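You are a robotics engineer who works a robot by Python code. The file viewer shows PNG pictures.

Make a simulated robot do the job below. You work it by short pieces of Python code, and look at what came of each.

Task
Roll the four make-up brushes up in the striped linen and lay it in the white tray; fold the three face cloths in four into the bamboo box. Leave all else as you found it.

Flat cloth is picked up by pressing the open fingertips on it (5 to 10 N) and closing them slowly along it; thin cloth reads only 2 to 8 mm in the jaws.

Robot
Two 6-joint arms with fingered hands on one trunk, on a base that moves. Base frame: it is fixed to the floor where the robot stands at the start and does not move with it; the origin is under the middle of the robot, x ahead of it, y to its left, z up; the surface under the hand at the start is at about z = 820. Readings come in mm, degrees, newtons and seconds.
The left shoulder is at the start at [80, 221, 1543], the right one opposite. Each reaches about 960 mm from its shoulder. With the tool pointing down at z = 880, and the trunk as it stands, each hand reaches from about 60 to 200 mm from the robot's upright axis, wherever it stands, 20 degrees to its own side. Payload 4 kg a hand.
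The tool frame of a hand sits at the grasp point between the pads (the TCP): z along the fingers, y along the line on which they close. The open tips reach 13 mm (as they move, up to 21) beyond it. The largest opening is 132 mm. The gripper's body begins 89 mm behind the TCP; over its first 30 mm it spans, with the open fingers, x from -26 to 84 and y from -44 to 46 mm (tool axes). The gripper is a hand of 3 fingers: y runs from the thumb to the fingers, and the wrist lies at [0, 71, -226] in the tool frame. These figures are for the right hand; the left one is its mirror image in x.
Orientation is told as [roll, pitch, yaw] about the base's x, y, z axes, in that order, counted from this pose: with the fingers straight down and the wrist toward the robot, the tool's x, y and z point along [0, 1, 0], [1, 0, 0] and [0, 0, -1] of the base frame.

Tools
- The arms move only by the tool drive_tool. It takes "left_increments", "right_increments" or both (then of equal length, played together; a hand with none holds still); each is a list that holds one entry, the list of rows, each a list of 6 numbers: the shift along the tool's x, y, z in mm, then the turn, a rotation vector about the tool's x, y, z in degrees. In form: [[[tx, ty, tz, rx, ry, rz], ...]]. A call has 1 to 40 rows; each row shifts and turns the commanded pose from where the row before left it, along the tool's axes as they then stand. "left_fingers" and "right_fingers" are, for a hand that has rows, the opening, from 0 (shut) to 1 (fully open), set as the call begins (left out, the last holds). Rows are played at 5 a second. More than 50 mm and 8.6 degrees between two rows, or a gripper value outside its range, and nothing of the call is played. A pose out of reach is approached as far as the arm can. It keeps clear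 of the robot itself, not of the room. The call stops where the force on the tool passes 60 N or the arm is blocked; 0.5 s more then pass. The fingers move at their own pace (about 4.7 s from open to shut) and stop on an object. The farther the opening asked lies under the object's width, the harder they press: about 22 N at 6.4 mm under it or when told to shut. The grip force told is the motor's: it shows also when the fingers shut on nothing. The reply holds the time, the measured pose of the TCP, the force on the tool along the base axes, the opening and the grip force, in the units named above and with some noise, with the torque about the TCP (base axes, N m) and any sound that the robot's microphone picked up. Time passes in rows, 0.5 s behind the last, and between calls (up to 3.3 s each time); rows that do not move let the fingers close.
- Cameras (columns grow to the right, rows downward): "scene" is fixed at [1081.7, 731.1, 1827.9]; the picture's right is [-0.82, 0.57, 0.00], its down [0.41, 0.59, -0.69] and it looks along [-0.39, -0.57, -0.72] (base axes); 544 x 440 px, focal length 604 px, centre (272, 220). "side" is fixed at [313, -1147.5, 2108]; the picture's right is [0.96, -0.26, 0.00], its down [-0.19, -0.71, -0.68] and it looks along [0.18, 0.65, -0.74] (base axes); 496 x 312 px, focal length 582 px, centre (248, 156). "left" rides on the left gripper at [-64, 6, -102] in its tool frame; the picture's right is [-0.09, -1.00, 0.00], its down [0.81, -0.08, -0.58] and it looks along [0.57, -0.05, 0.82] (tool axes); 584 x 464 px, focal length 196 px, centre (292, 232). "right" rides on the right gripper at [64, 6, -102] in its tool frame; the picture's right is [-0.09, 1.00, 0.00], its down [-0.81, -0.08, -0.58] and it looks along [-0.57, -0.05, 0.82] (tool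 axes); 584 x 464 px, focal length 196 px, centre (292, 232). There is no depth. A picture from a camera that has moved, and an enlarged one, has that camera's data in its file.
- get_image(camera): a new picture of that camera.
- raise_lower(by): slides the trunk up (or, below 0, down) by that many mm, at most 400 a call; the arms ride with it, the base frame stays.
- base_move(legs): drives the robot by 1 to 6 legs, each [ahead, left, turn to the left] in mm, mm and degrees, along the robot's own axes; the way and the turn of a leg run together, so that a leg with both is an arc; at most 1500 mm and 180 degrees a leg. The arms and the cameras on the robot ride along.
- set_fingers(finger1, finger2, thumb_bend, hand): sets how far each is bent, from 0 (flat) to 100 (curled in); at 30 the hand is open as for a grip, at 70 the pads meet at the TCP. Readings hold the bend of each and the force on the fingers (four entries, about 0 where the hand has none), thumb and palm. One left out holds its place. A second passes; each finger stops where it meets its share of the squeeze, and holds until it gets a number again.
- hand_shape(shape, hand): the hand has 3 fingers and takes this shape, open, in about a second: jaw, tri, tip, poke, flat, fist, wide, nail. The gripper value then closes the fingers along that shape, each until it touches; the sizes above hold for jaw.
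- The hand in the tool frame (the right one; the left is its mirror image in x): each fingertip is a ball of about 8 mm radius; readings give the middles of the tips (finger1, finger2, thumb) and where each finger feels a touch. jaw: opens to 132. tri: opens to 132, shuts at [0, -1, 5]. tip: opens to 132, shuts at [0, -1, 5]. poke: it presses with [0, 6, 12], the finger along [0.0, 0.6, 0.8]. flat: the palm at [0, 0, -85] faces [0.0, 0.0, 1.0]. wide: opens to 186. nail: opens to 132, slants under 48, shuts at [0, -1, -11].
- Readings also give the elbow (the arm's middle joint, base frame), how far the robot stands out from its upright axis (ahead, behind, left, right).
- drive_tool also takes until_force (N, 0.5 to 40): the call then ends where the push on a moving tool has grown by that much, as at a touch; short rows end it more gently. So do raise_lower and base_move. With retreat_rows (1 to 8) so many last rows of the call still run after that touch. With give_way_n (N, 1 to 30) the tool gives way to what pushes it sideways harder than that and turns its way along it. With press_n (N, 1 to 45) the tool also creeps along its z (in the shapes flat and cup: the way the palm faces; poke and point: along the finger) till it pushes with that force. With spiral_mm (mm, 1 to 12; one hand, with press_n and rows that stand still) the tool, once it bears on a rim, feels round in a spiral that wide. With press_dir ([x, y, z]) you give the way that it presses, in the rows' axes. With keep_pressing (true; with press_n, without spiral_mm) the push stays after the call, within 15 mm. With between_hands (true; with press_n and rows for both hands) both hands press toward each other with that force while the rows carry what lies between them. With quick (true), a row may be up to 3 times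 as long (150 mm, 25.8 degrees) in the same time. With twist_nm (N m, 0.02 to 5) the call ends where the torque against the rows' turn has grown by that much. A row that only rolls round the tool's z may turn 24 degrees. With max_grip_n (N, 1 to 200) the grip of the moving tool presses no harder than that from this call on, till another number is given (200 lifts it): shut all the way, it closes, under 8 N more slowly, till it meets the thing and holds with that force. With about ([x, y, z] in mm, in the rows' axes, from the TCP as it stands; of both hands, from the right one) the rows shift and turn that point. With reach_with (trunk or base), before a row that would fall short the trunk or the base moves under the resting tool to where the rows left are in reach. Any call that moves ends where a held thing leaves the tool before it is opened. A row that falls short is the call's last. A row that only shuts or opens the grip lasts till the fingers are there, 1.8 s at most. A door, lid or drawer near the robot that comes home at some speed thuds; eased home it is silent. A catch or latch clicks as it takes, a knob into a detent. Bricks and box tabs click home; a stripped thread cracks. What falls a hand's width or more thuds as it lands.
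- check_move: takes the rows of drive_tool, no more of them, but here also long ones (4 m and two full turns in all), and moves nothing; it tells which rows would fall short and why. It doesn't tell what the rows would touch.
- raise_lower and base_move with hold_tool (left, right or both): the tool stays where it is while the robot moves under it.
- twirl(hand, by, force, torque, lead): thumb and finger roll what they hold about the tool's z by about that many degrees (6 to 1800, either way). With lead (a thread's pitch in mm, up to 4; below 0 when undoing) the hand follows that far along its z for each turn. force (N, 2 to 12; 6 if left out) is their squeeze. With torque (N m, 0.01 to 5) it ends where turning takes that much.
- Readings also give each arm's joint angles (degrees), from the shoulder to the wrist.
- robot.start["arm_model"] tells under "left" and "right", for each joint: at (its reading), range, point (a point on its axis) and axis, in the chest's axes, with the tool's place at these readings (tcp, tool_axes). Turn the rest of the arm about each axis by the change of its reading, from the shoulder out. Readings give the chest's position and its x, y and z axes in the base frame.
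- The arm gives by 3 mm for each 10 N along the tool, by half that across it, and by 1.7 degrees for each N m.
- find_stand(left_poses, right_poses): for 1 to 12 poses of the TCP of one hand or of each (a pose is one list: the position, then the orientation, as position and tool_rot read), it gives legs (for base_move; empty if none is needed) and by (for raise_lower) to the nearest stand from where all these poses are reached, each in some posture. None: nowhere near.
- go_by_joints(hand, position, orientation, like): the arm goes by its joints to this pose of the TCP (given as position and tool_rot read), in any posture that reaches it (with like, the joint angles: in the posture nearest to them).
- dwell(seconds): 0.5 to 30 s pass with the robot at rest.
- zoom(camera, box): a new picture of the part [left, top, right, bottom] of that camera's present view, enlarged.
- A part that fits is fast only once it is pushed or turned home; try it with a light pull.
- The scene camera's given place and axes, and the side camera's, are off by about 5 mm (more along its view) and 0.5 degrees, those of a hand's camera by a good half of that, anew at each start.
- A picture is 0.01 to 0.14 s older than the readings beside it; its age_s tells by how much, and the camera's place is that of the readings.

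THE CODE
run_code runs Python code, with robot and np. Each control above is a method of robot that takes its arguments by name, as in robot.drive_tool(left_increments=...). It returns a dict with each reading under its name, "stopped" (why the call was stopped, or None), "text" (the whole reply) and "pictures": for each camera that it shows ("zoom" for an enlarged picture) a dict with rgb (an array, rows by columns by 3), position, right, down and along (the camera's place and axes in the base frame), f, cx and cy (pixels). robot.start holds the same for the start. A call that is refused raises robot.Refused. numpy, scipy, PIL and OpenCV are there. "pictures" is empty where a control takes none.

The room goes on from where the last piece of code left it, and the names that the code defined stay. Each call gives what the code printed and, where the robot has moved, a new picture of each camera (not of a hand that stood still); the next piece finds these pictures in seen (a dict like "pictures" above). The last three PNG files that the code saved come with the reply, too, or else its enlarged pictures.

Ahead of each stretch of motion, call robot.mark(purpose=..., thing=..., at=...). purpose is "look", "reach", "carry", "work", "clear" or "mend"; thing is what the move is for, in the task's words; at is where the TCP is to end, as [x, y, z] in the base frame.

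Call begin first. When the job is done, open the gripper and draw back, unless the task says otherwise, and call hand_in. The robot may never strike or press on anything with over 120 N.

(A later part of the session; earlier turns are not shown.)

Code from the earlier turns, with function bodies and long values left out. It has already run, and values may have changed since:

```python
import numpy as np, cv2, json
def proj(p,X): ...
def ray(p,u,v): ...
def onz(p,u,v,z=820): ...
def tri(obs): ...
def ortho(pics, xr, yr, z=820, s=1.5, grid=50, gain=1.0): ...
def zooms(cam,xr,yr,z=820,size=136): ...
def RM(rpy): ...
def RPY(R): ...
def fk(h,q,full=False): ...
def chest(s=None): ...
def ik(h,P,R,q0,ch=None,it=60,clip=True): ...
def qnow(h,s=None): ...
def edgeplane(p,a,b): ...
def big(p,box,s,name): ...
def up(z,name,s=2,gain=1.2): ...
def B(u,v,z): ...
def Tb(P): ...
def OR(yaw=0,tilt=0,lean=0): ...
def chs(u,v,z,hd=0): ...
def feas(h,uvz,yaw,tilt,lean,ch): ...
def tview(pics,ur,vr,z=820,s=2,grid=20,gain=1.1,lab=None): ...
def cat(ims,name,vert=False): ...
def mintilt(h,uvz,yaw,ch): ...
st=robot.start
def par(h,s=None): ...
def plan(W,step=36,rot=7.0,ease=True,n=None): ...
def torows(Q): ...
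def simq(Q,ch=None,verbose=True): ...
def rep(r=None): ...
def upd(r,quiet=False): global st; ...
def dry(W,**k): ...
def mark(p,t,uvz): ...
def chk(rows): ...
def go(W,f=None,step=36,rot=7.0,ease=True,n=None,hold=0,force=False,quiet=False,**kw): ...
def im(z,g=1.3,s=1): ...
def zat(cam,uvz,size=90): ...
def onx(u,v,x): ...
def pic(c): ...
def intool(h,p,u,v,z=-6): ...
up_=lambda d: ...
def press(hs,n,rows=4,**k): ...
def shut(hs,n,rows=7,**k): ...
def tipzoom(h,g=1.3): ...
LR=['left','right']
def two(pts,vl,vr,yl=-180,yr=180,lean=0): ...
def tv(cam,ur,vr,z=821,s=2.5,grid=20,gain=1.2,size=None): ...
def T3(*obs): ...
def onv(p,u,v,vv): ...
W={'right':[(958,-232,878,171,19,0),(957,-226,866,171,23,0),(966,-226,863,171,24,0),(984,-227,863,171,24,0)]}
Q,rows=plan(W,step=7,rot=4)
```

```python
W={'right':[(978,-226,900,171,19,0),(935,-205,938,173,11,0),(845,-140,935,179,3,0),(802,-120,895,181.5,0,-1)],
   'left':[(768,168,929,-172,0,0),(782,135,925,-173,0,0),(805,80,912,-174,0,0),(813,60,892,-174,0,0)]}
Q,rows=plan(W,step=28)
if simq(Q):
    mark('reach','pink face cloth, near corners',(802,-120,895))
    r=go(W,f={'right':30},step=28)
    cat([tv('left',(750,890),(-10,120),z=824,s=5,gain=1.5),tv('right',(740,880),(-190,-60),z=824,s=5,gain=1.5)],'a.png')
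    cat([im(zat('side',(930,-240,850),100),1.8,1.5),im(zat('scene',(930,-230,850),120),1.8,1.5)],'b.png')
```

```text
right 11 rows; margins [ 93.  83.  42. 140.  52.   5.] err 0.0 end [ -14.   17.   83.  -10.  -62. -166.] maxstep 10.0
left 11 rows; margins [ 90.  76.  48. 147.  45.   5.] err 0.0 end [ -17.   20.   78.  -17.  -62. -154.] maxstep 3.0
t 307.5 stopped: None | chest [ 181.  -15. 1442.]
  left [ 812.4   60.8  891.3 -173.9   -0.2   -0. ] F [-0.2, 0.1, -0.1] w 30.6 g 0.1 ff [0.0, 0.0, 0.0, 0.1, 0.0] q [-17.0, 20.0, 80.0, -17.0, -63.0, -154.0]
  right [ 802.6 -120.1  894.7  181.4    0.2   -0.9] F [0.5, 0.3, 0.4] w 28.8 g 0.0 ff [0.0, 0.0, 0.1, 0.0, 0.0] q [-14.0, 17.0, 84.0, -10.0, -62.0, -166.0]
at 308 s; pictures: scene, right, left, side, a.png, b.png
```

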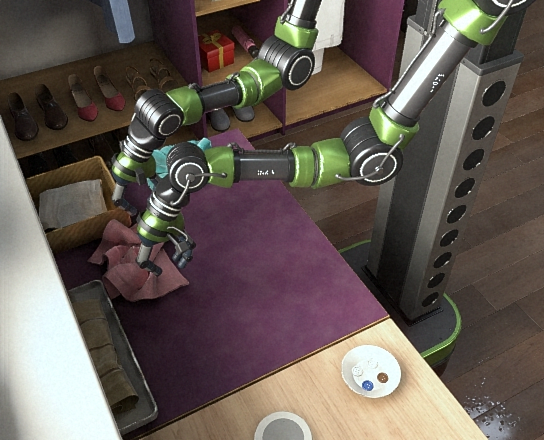

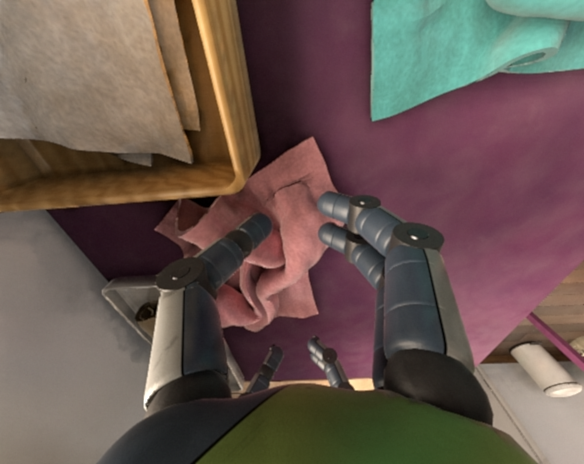

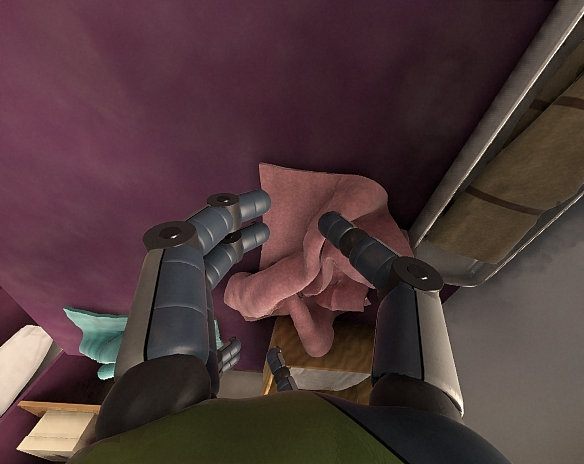

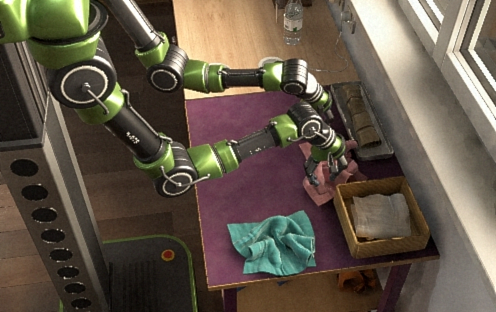

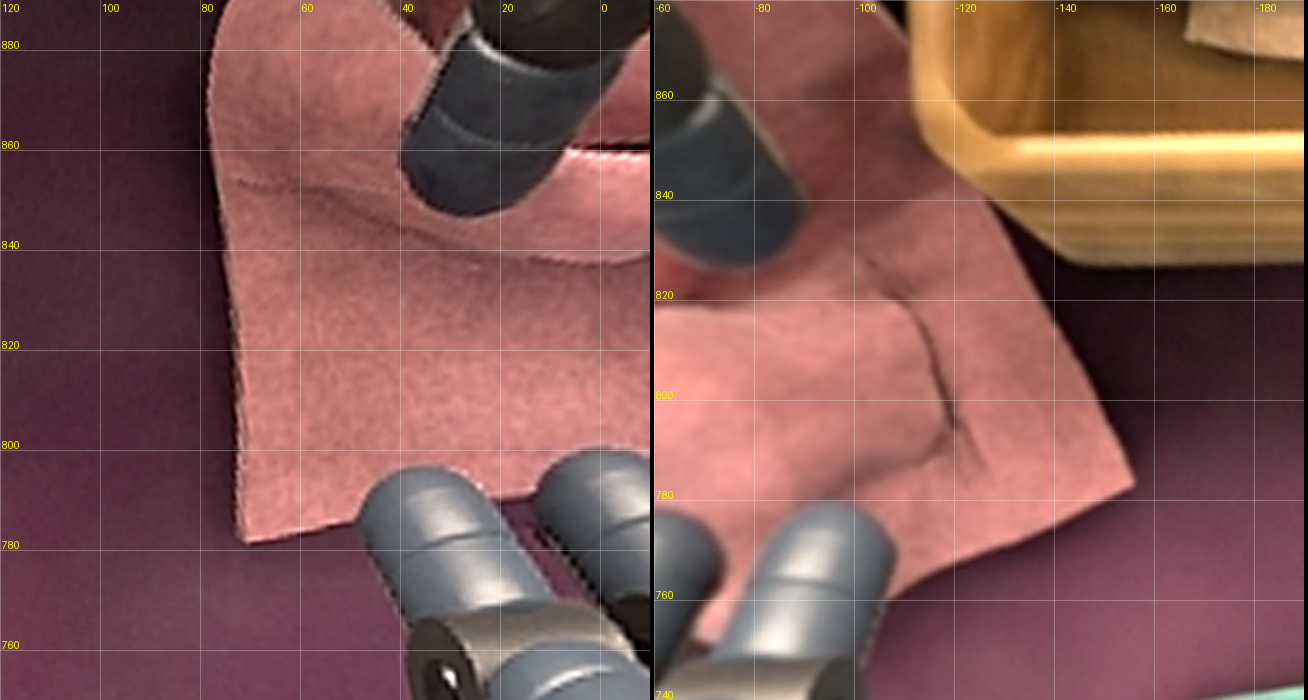

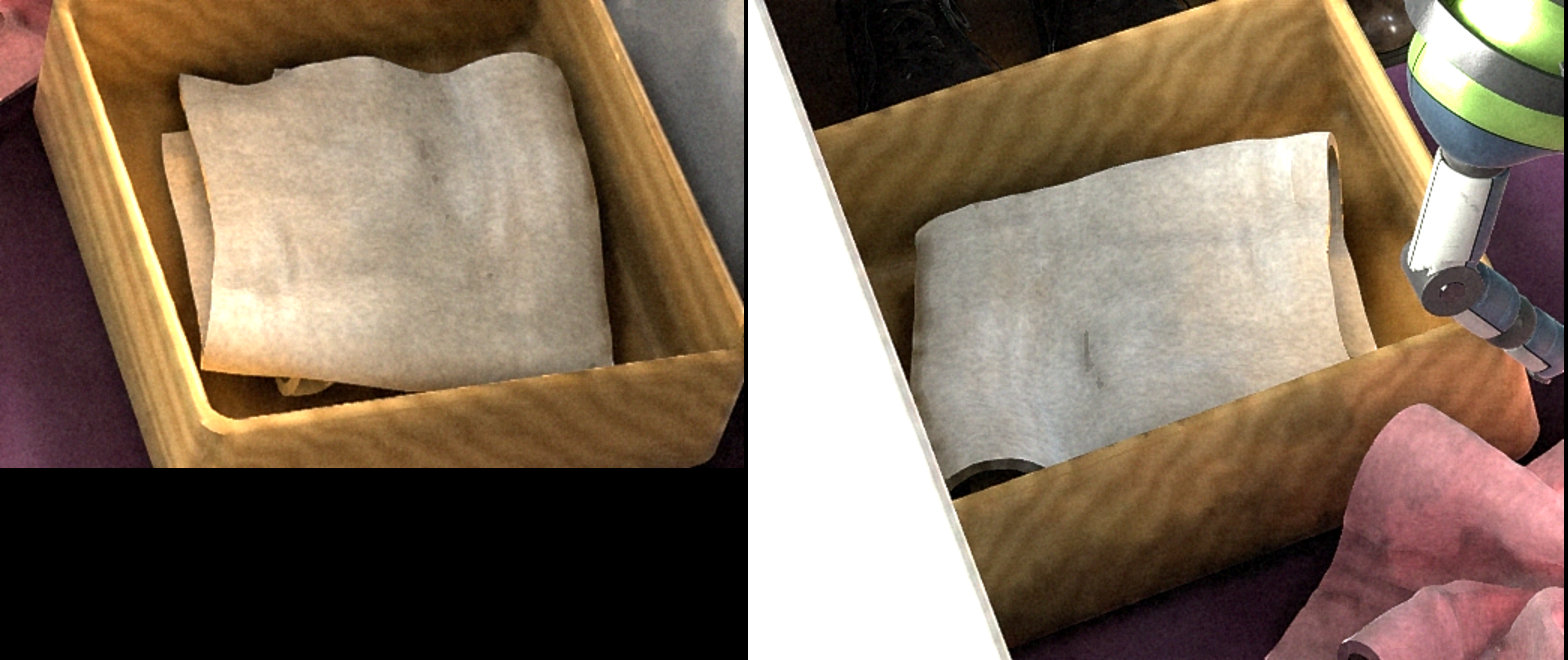

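```python
mark('reach','pink face cloth, near corners',(806,-126,838))
r=go({'right':[(805.5,-125.5,839,182,0,-0.5)],'left':[(814,58,839,-173.5,0,0)]},step=14)
press(LR,7,rows=2)
cat([tipzoom('left'),tipzoom('right')],'a.png')
```

```text
t 309.3 stopped: None | chest [ 181.  -15. 1442.]
  left [ 814.6   58.5  839.6 -173.8    0.4    0.2] F [-0.8, 0.7, 0.8] w 30.6 g 0.0 ff [0.1, 0.0, 0.1, 0.1, 0.0] q [-18.0, 20.0, 70.0, -19.0, -54.0, -150.0]
  right [ 805.8 -125.3  839.2  181.8    0.2   -0.5] F [0.1, 0.1, 0.5] w 28.8 g 0.1 ff [0.0, 0.1, 0.0, 0.0, 0.0] q [-13.0, 17.0, 75.0, -10.0, -52.0, -166.0]
t 310.1 stopped: None | chest [ 180.  -15. 1443.]
  left [ 814.5   58.5  836.7 -173.8    0.5    0.2] F [-0.5, 0.6, 4.3] w 31.0 g 0.1 ff [0.1, 0.0, 0.0, 0.0, 0.0] q [-18.0, 20.0, 69.0, -19.0, -53.0, -149.0]
  right [ 805.7 -125.3  836.9  181.8    0.3   -0.5] F [0.4, -0.6, 5.5] w 29.5 g 0.0 ff [0.0, 0.0, 0.1, 0.0, 0.1] q [-13.0, 17.0, 74.0, -10.0, -52.0, -166.0]
at 310 s; pictures: scene, right, left, side, a.png
```

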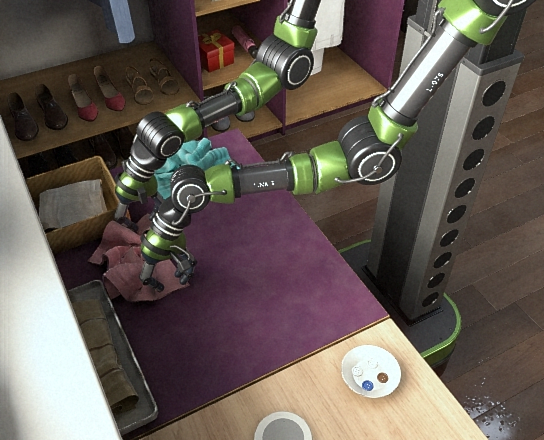

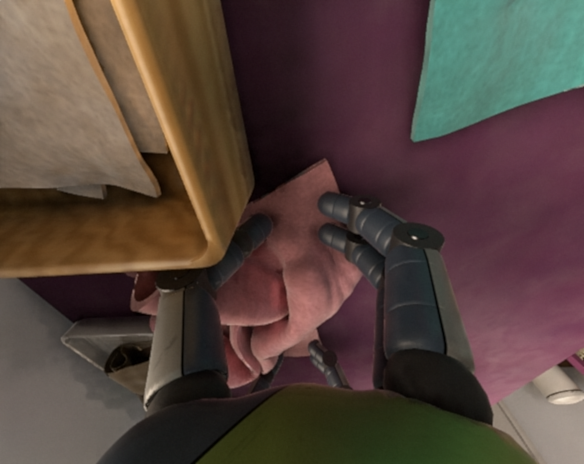

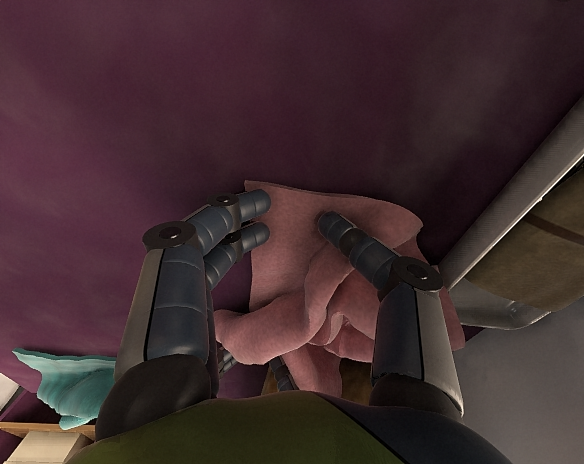

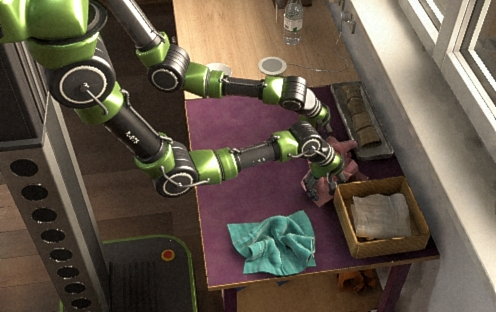

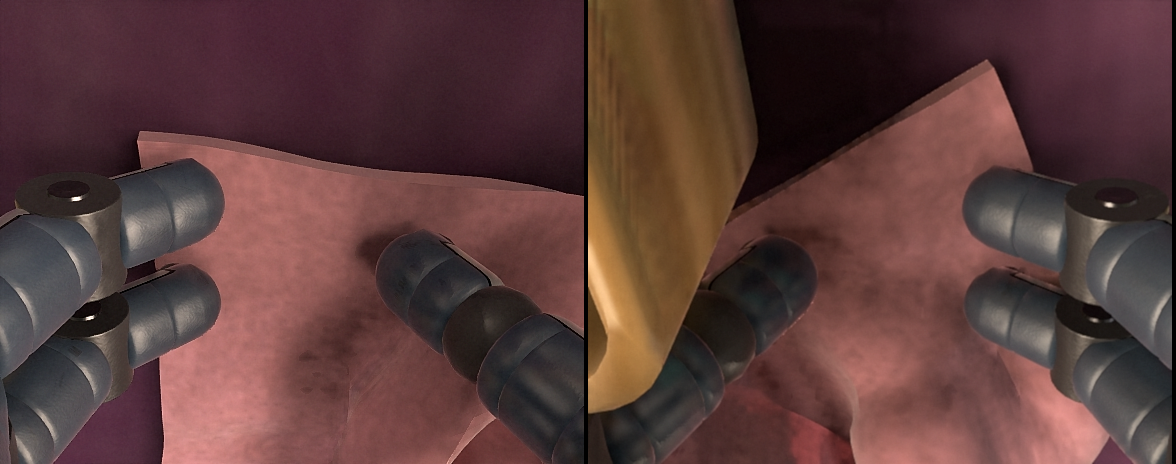

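```python
shut(LR,7,rows=6)
cat([tipzoom('left'),tipzoom('right')],'a.png')
W={'left':[(808,66,865,-175,0,0),(785,95,950,-178,0,0),(730,115,1050,-179,3,0),(650,116,1095,-179,5,0)],
   'right':[(800,-122,865,180,0,0),(780,-112,950,170,0,0),(730,-105,1050,162,3,0),(650,-104,1095,160,5,0)]}
Q,rows=plan(W,step=28);simq(Q);print(chk(rows)[:300])
ch=chs(176,-15,1442)
for p in [(720,5,840,90,0),(720,5,900,92,4),(725,0,950,105,6),(740,-40,1010,135,5)]:
    ok,q,e=feas('right',p[:3],p[3],p[4],0,ch);print(p,ok,q.round(0),round(e,1))
```

```text
t 313.4 stopped: None | chest [ 179.  -15. 1443.]
  left [ 815.1   58.2  835.9 -173.8    0.5    0.2] F [0.1, 1.2, 6.8] w 0.4 g 22.4 ff [0.0, 0.1, 0.1, 0.0, 0.0] q [-18.0, 20.0, 69.0, -20.0, -53.0, -149.0]
  right [ 805.6 -125.1  836.4  181.9    0.3   -0.5] F [-1.3, -1.2, 8.2] w 2.9 g 21.9 ff [0.0, 0.0, 0.1, 0.0, 0.0] q [-13.0, 17.0, 74.0, -10.0, -51.0, -166.0]
left 14 rows; margins [ 90.  71.  12. 146.  18.   3.] err 0.0 end [ -16.    5.  135.  -12.  -97. -169.] maxstep 6.0
right 14 rows; margins [ 80.  75.  17. 133.  13.   7.] err 0.0 end [ -27.    9.  130.  -31. -102. -150.] maxstep 5.0
every row is in reach
left fingertips at the last pose, as now bent (base frame): [[655.0, 56.0, 1087.0], [652.0, 32.0, 1087.0], [667.0, 43.0, 1090.0]]
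right fingertips at the last pose, as now bent (base frame): [[624.0, -183.0, 1087.0], [637.0, -163.0, 1087.0], [645.0, -180.0, 1090.0]]
(720, 5, 840, 90, 0) True [ -34.   30.   54.  -34. -106.  -59.] 0.0
(720, 5, 900, 92, 4) True [ -35.   26.   70.  -38. -113.  -66.] 0.0
(725, 0, 950, 105, 6) True [ -36.   24.   82.  -44. -111.  -82.] 0.0
(740, -40, 1010, 135, 5) True [ -31.   20.   98.  -42.  -99. -117.] 0.0
at 313 s; pictures: scene, right, left, side, a.png
```

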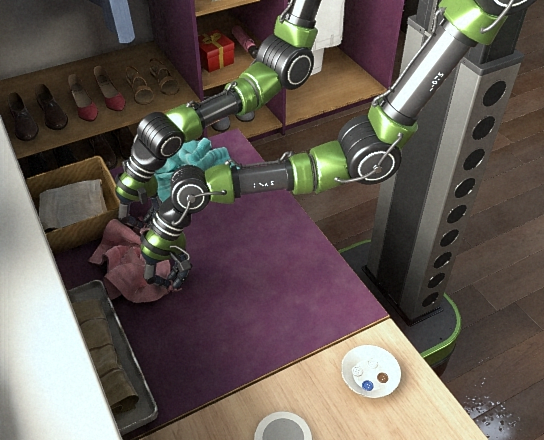

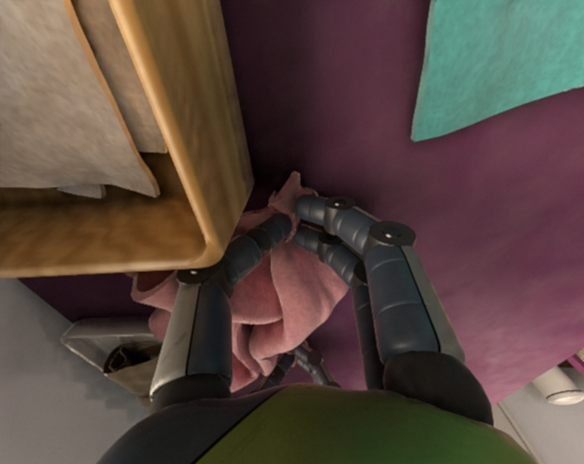

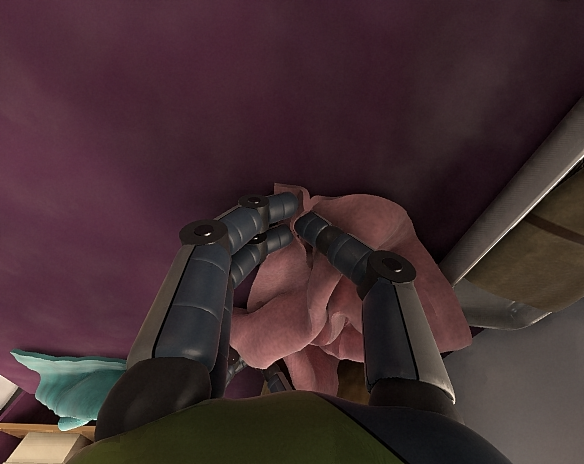

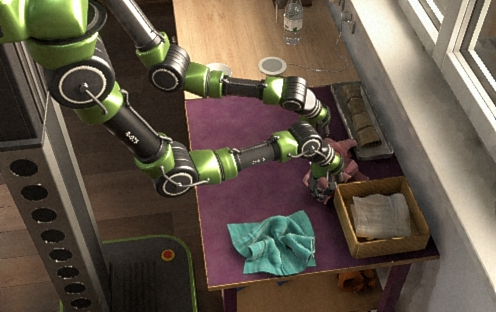

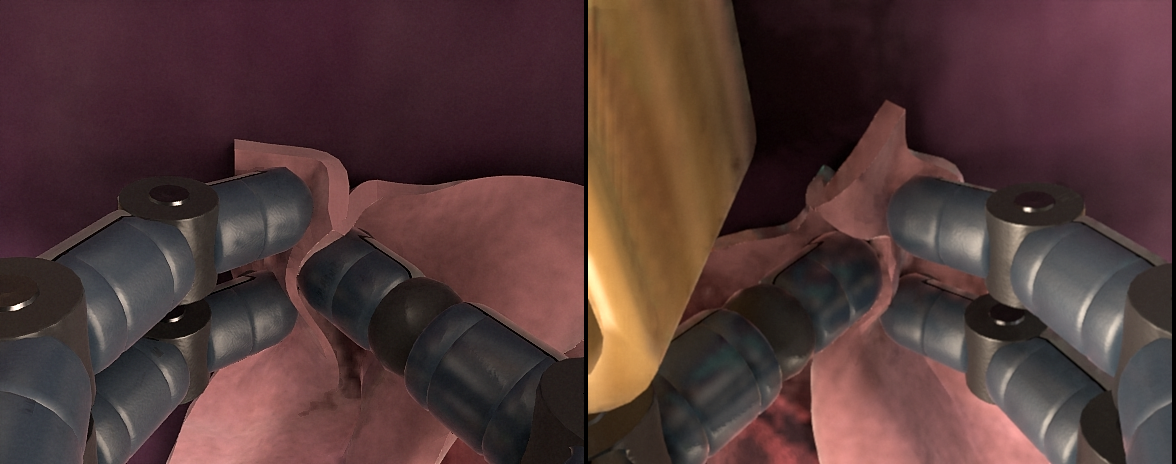

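```python
W={'left':[(808,64,865,-175,0,0),(785,92,950,-178,0,0),(730,112,1050,-179,3,0),(650,114,1095,-179,5,0)],
   'right':[(800,-121,865,180,0,0),(780,-109,950,170,0,0),(730,-100,1050,162,3,0),(650,-100,1095,160,5,0)]}
mark('work','pink face cloth: lift and spread',(650,-100,1095))
r=go(W,step=28)
cat([im(pic('left'),1.2,1.3),im(pic('right'),1.2,1.3)],'a.png')
zs=zat('scene',(650,5,970),270);zd=zat('side',(650,5,970),200)
cat([im(zs,1.1,1.5),im(zd,1.2,1.5)],'b.png')
```

```text
t 316.7 stopped: None | chest [ 180.  -15. 1442.]
  left [ 650.1  114.1 1092.6 -178.8    4.7   -0. ] F [-0.3, 0.0, -0.6] w 0.4 g 21.8 ff [0.1, 0.0, 0.0, 0.0, 0.1] q [-17.0, 5.0, 136.0, -13.0, -97.0, -168.0]
  right [ 651.  -100.6 1093.   160.1    4.7    0. ] F [0.2, -0.5, 0.0] w 1.8 g 21.8 ff [0.1, 0.0, 0.0, 0.0, 0.0] q [-28.0, 9.0, 130.0, -31.0, -103.0, -149.0]
at 320 s; pictures: scene, right, left, side, a.png, b.png
```

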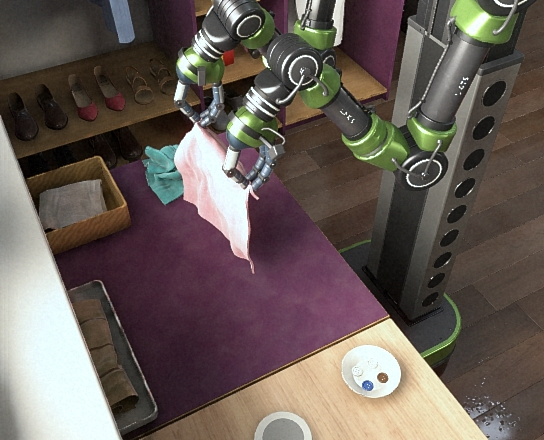

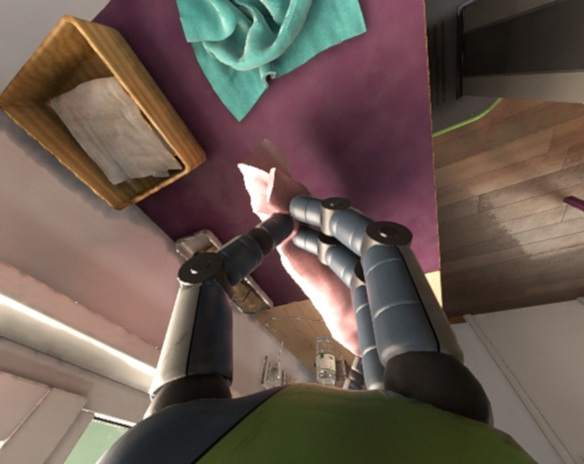

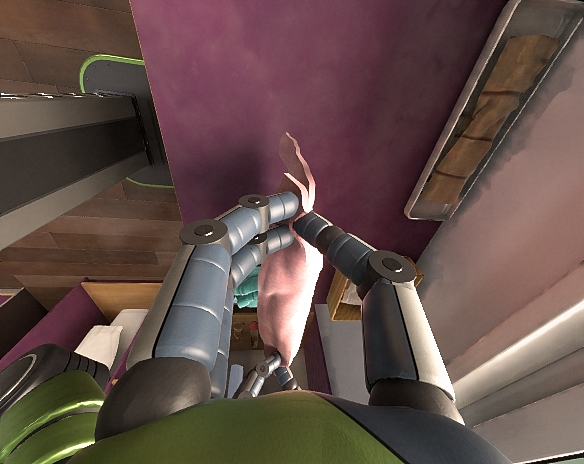

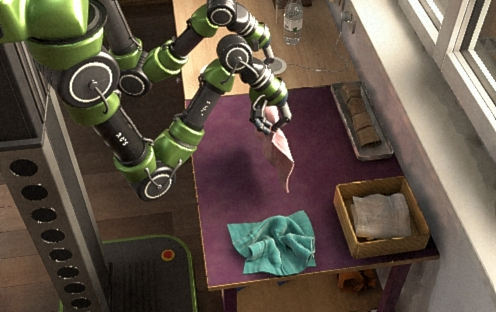

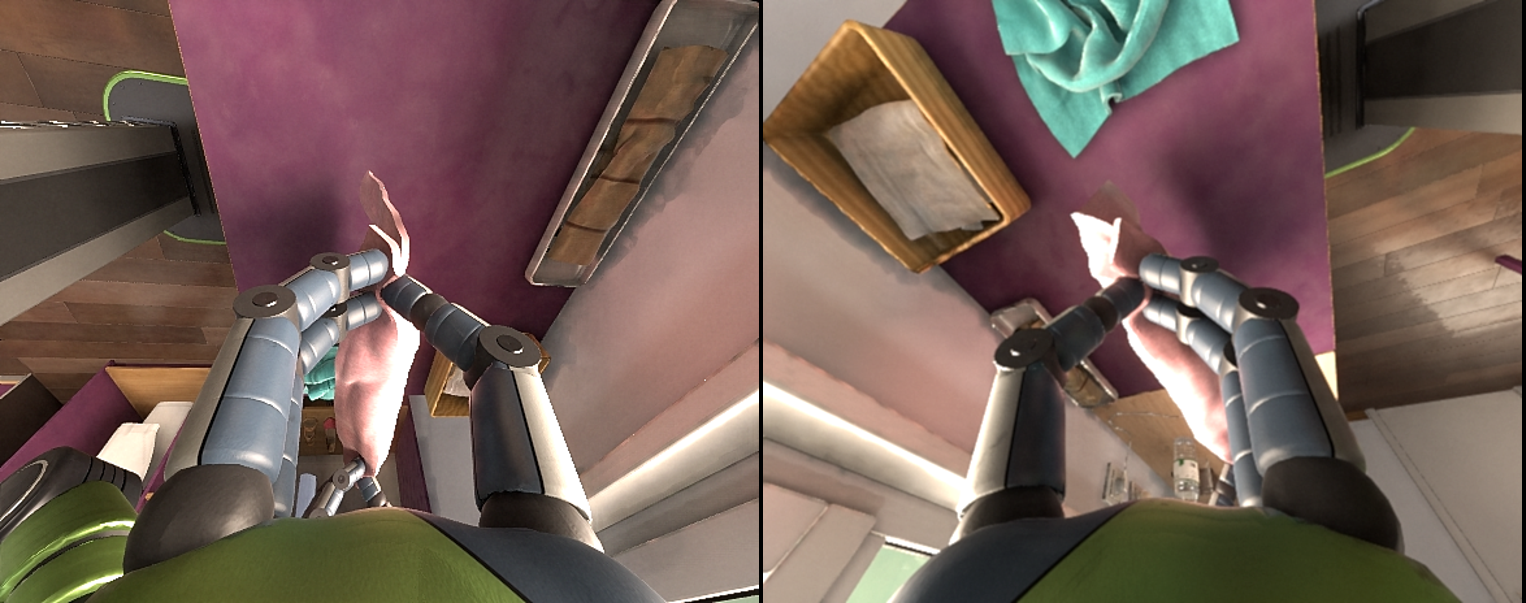

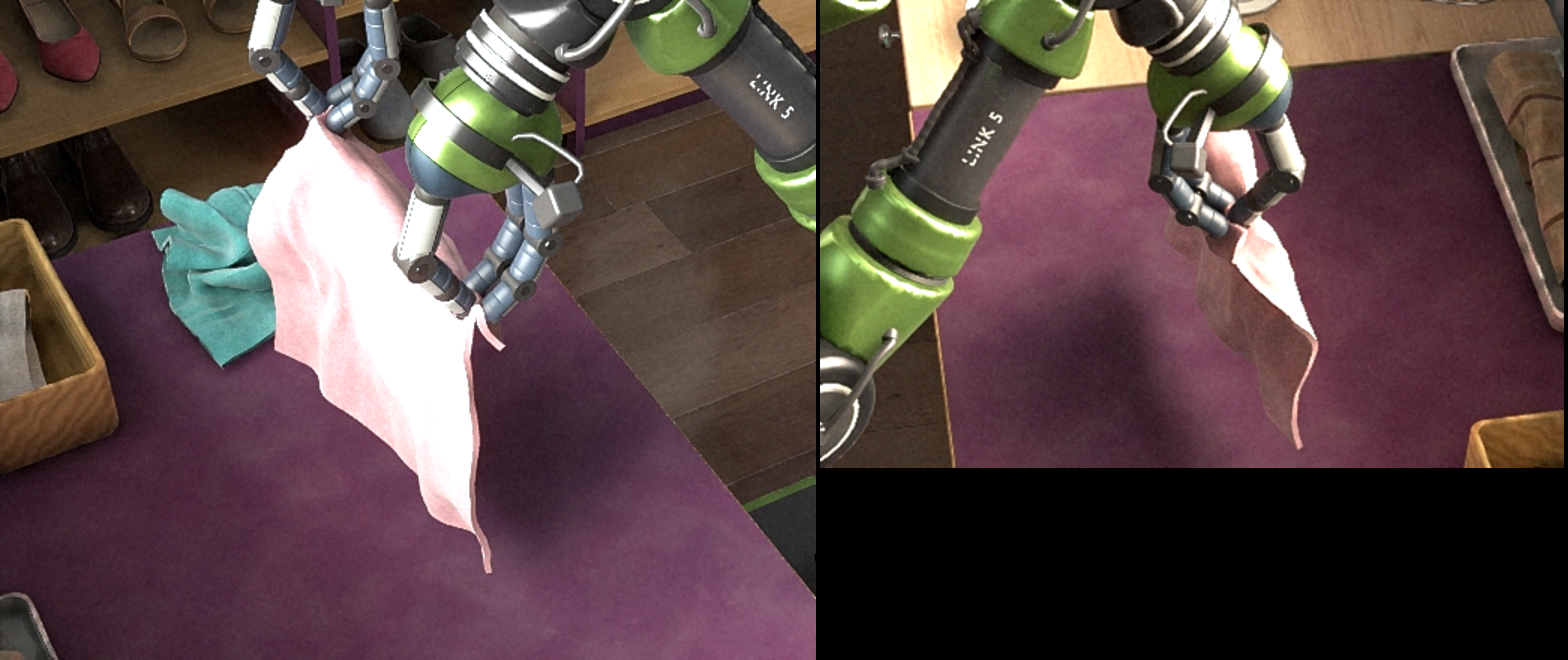

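```python
pl=pic('left');pr=pic('right')
X1,e1=tri([(zs,489/1.5,573/1.5),(pl,371/1.3,172/1.3)]);X2,e2=tri([(zd,479/1.5,448/1.5),(zs,275/1.5,350/1.5),(pr,345/1.3,181/1.3)])
print(Tb(X1).round(0),np.round(e1,1),Tb(X2).round(0),np.round(e2,1),np.linalg.norm(X1-X2))
W={'left':[(640,115,1068,-179,5,0),(700,116,1040,-179,3,0),(755,116,990,-179,0,0),(800,116,944,-179,0,0)],
   'right':[(640,-103,1068,161,5,0),(700,-106,1040,162,3,0),(755,-107,990,163,0,0),(800,-107,944,163,0,0)]}
Q,rows=plan(W,step=22);simq(Q);print(chk(rows)[:100])
```

```text
[657. 129. 849.] [1.9 1.9] [ 706. -125.  866.] [2.6 0.6 3.1] 259.22842379397525
left 12 rows; margins [ 90.  67.  12. 151.  20.   4.] err 0.0 end [ -11.   17.   92.   -8.  -70. -168.] maxstep 5.0
right 12 rows; margins [ 79.  71.  17. 134.  14.  23.] err 0.0 end [ -18.   20.   87.  -22.  -74. -146.] maxstep 5.0
every row is in reach
left fingertips at the last pose, as now bent (base frame): [[803.0, 39.0, 939
at 320 s; pictures: scene, side
```

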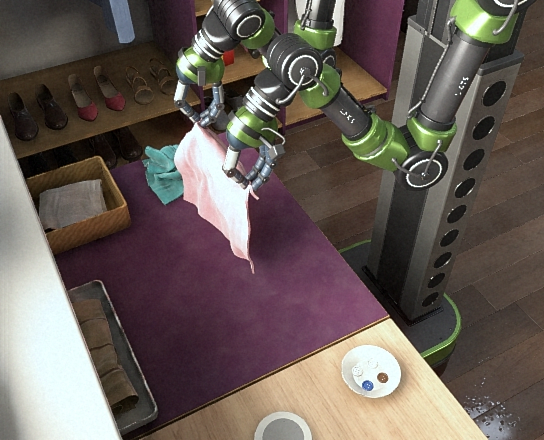

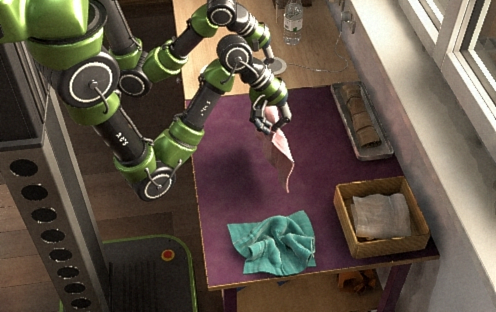

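```python
W={'left':[(635,115,1066,-179,5,0),(715,116,1036,-179,3,0),(768,116,990,-179,0,0),(812,116,944,-179,0,0)],
   'right':[(635,-103,1064,161,5,0),(715,-106,1034,162,3,0),(768,-107,989,163,0,0),(812,-107,944,163,0,0)]}
mark('work','pink face cloth: lay the lower half',(812,-107,944))
r=go(W,step=22)
cat([tv('scene',(600,840),(-180,160),z=824,s=2.2,gain=1.3),tv('side',(600,840),(-180,160),z=824,s=2.2,gain=1.3)],'a.png')
cat([tv('left',(600,840),(-180,160),z=824,s=2.2,gain=1.3),tv('right',(600,840),(-180,160),z=824,s=2.2,gain=1.3)],'b.png')
```

```text
t 322.6 stopped: None | chest [ 182.  -15. 1442.]
  left [ 812.8  116.2  944.  -178.9    0.2   -0.1] F [-0.8, -0.4, -0.5] w 0.4 g 22.6 ff [0.0, 0.0, 0.0, 0.1, 0.0] q [-10.0, 18.0, 91.0, -8.0, -69.0, -168.0]
  right [ 812.6 -106.3  943.6  163.    -0.1   -0.1] F [-0.3, 0.7, 0.7] w 1.8 g 22.2 ff [0.0, 0.1, 0.0, 0.1, 0.0] q [-18.0, 21.0, 86.0, -22.0, -74.0, -146.0]
at 323 s; pictures: scene, right, left, side, a.png, b.png
```

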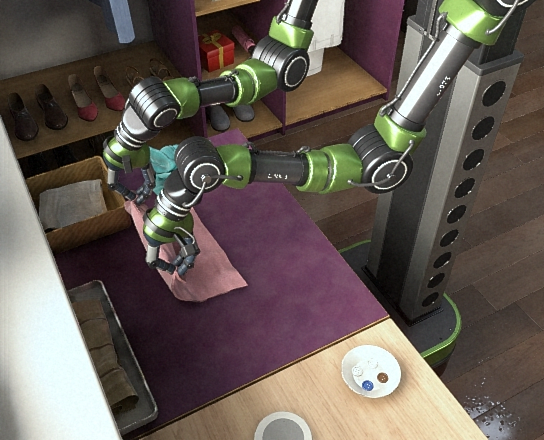

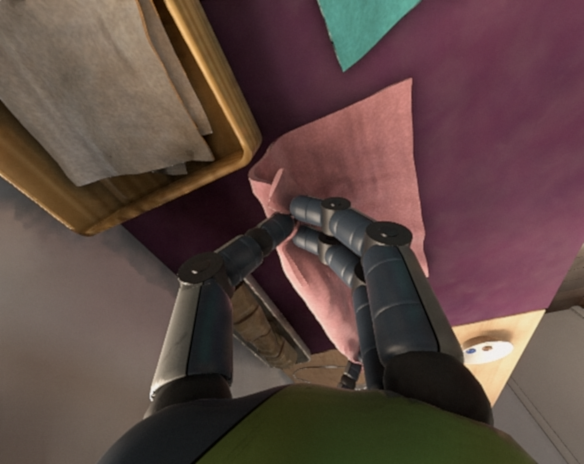

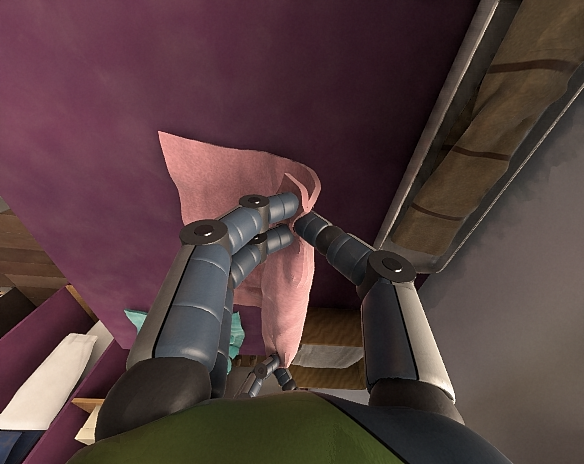

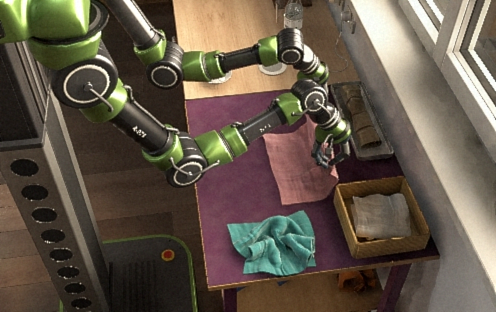

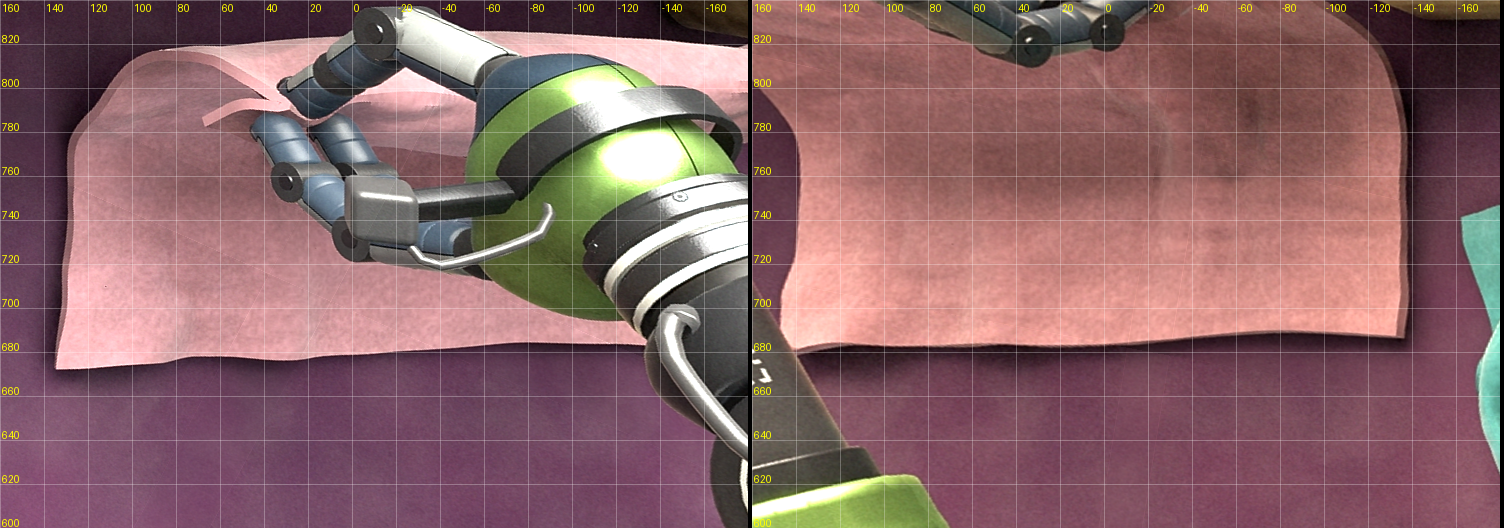

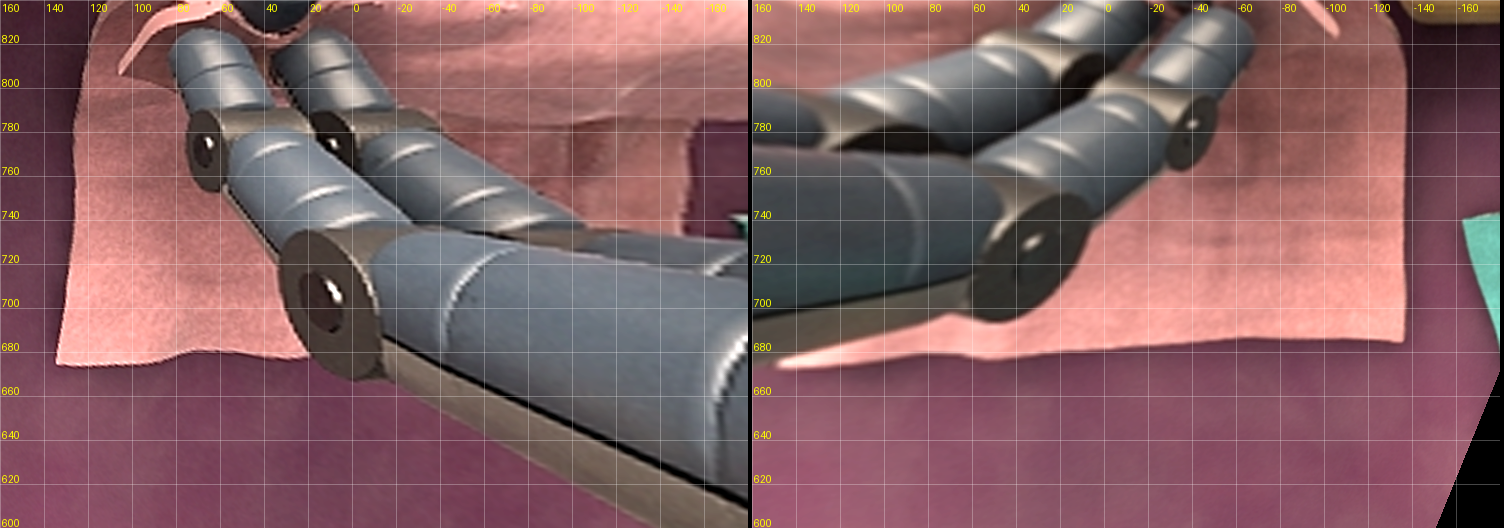

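```python
W={'left':[(785,115,930,-179,0,0),(738,114,900,-178,0,0),(708,114,864,-178,0,0),(706,114,843,-178,0,0)],
   'right':[(790,-108,930,164,0,0),(746,-110,900,165,0,0),(718,-111,864,166,0,0),(716,-111,843,166,0,0)]}
mark('work','pink face cloth: first fold',(716,-111,843))
r=go(W,step=19)
cat([im(zat('scene',(745,0,835),190),1.3,1.5),im(zat('side',(745,0,835),130),1.3,1.5)],'a.png')
cat([im(pic('left'),1.2,1.3),im(pic('right'),1.2,1.3)],'b.png')
```

```text
t 324.9 stopped: None | chest [ 180.  -15. 1443.]
  left [ 705.5  114.   844.2 -178.3   -0.2   -0. ] F [-0.3, -1.8, 0.3] w 0.4 g 22.0 ff [0.0, 0.0, 0.0, 0.0, 0.1] q [-14.0, 1.0, 96.0, -12.0, -59.0, -162.0]
  right [ 715.9 -110.8  844.3  166.    -0.     0. ] F [0.4, 2.7, 2.5] w 1.8 g 22.4 ff [0.0, 0.0, 0.1, 0.0, 0.0] q [-20.0, 5.0, 91.0, -24.0, -63.0, -141.0]
at 325 s; pictures: scene, right, left, side, a.png, b.png
```

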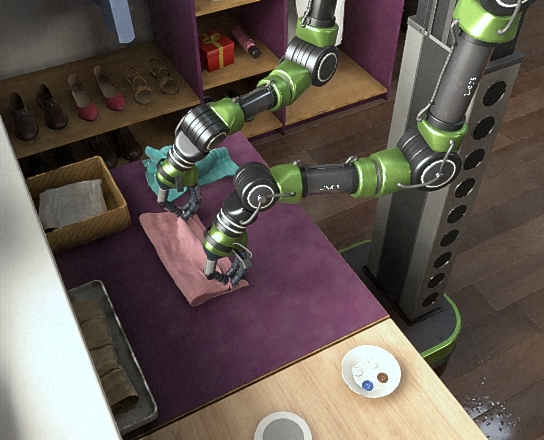

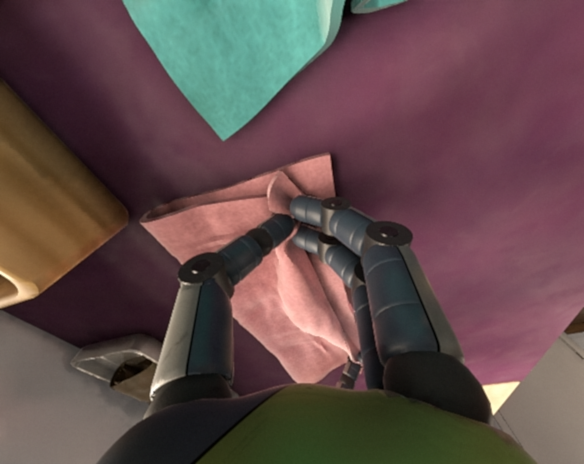

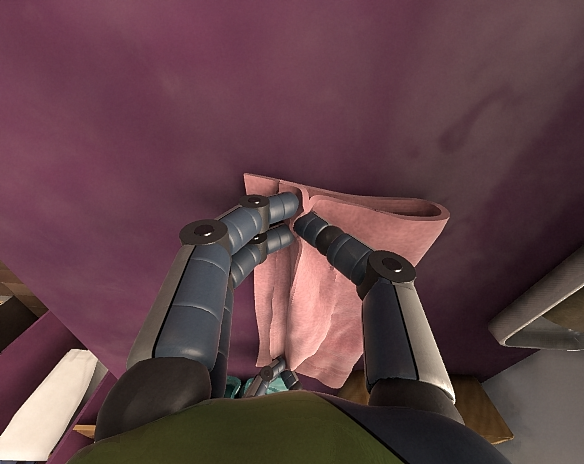

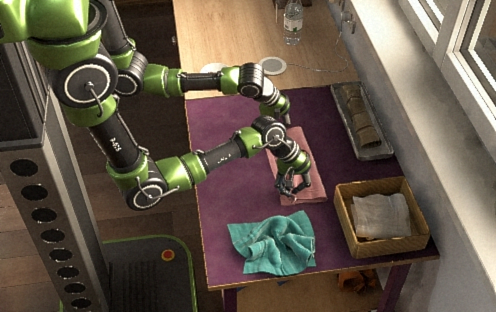

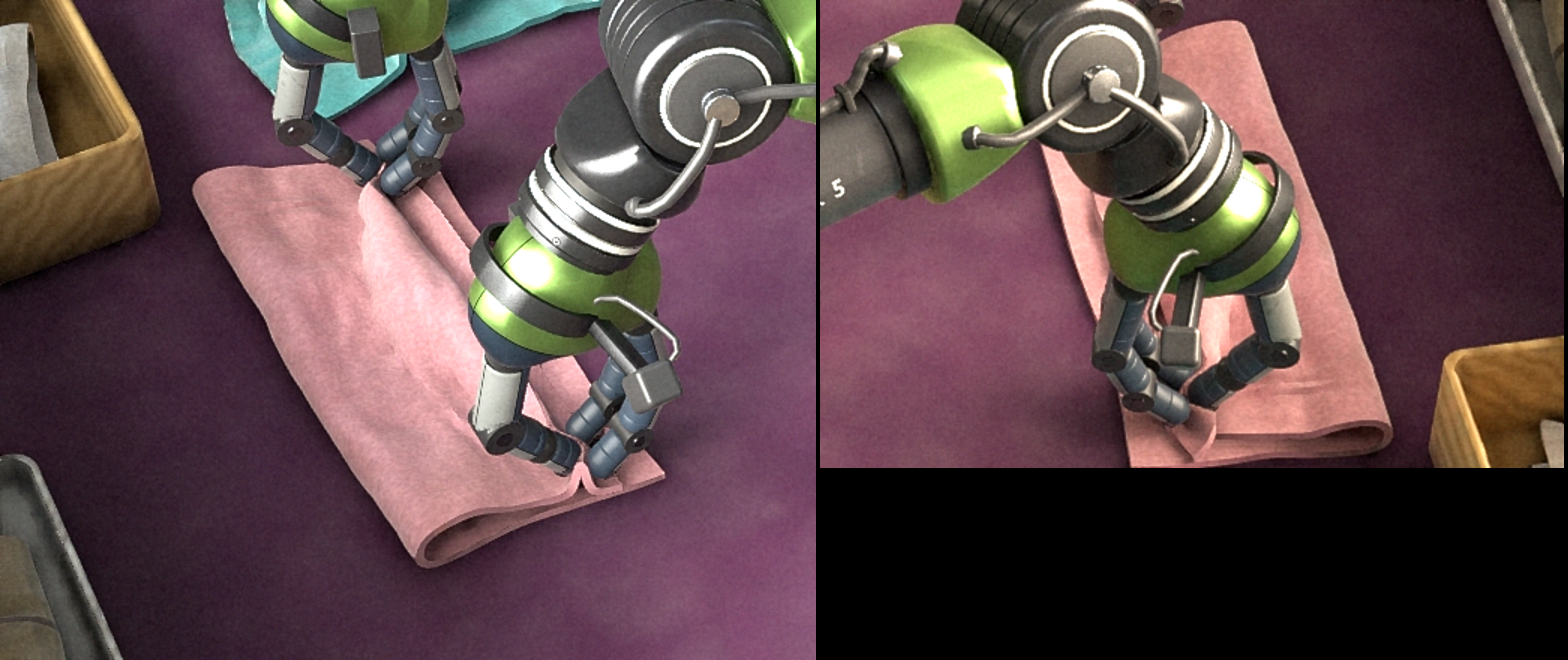

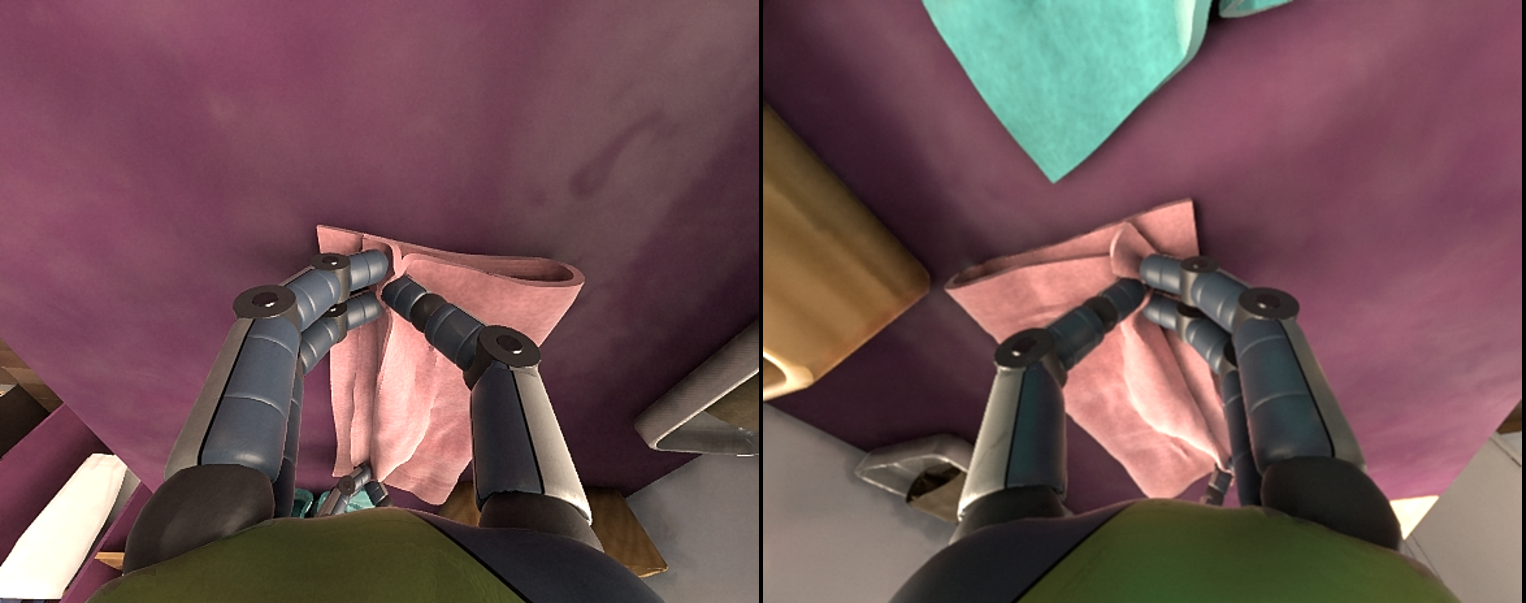

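```python
cat([im(robot.zoom(camera='left',box=[200,220,380,400])['pictures']['zoom'],1.4,1.4),im(robot.zoom(camera='right',box=[230,210,410,390])['pictures']['zoom'],1.4,1.4)],'a.png')
cat([im(zat('scene',(700,-30,835),80),1.4,1.5),im(zat('side',(700,60,835),60),1.4,1.5)],'b.png')
```

```text
at 325 s; pictures: a.png, b.png
```

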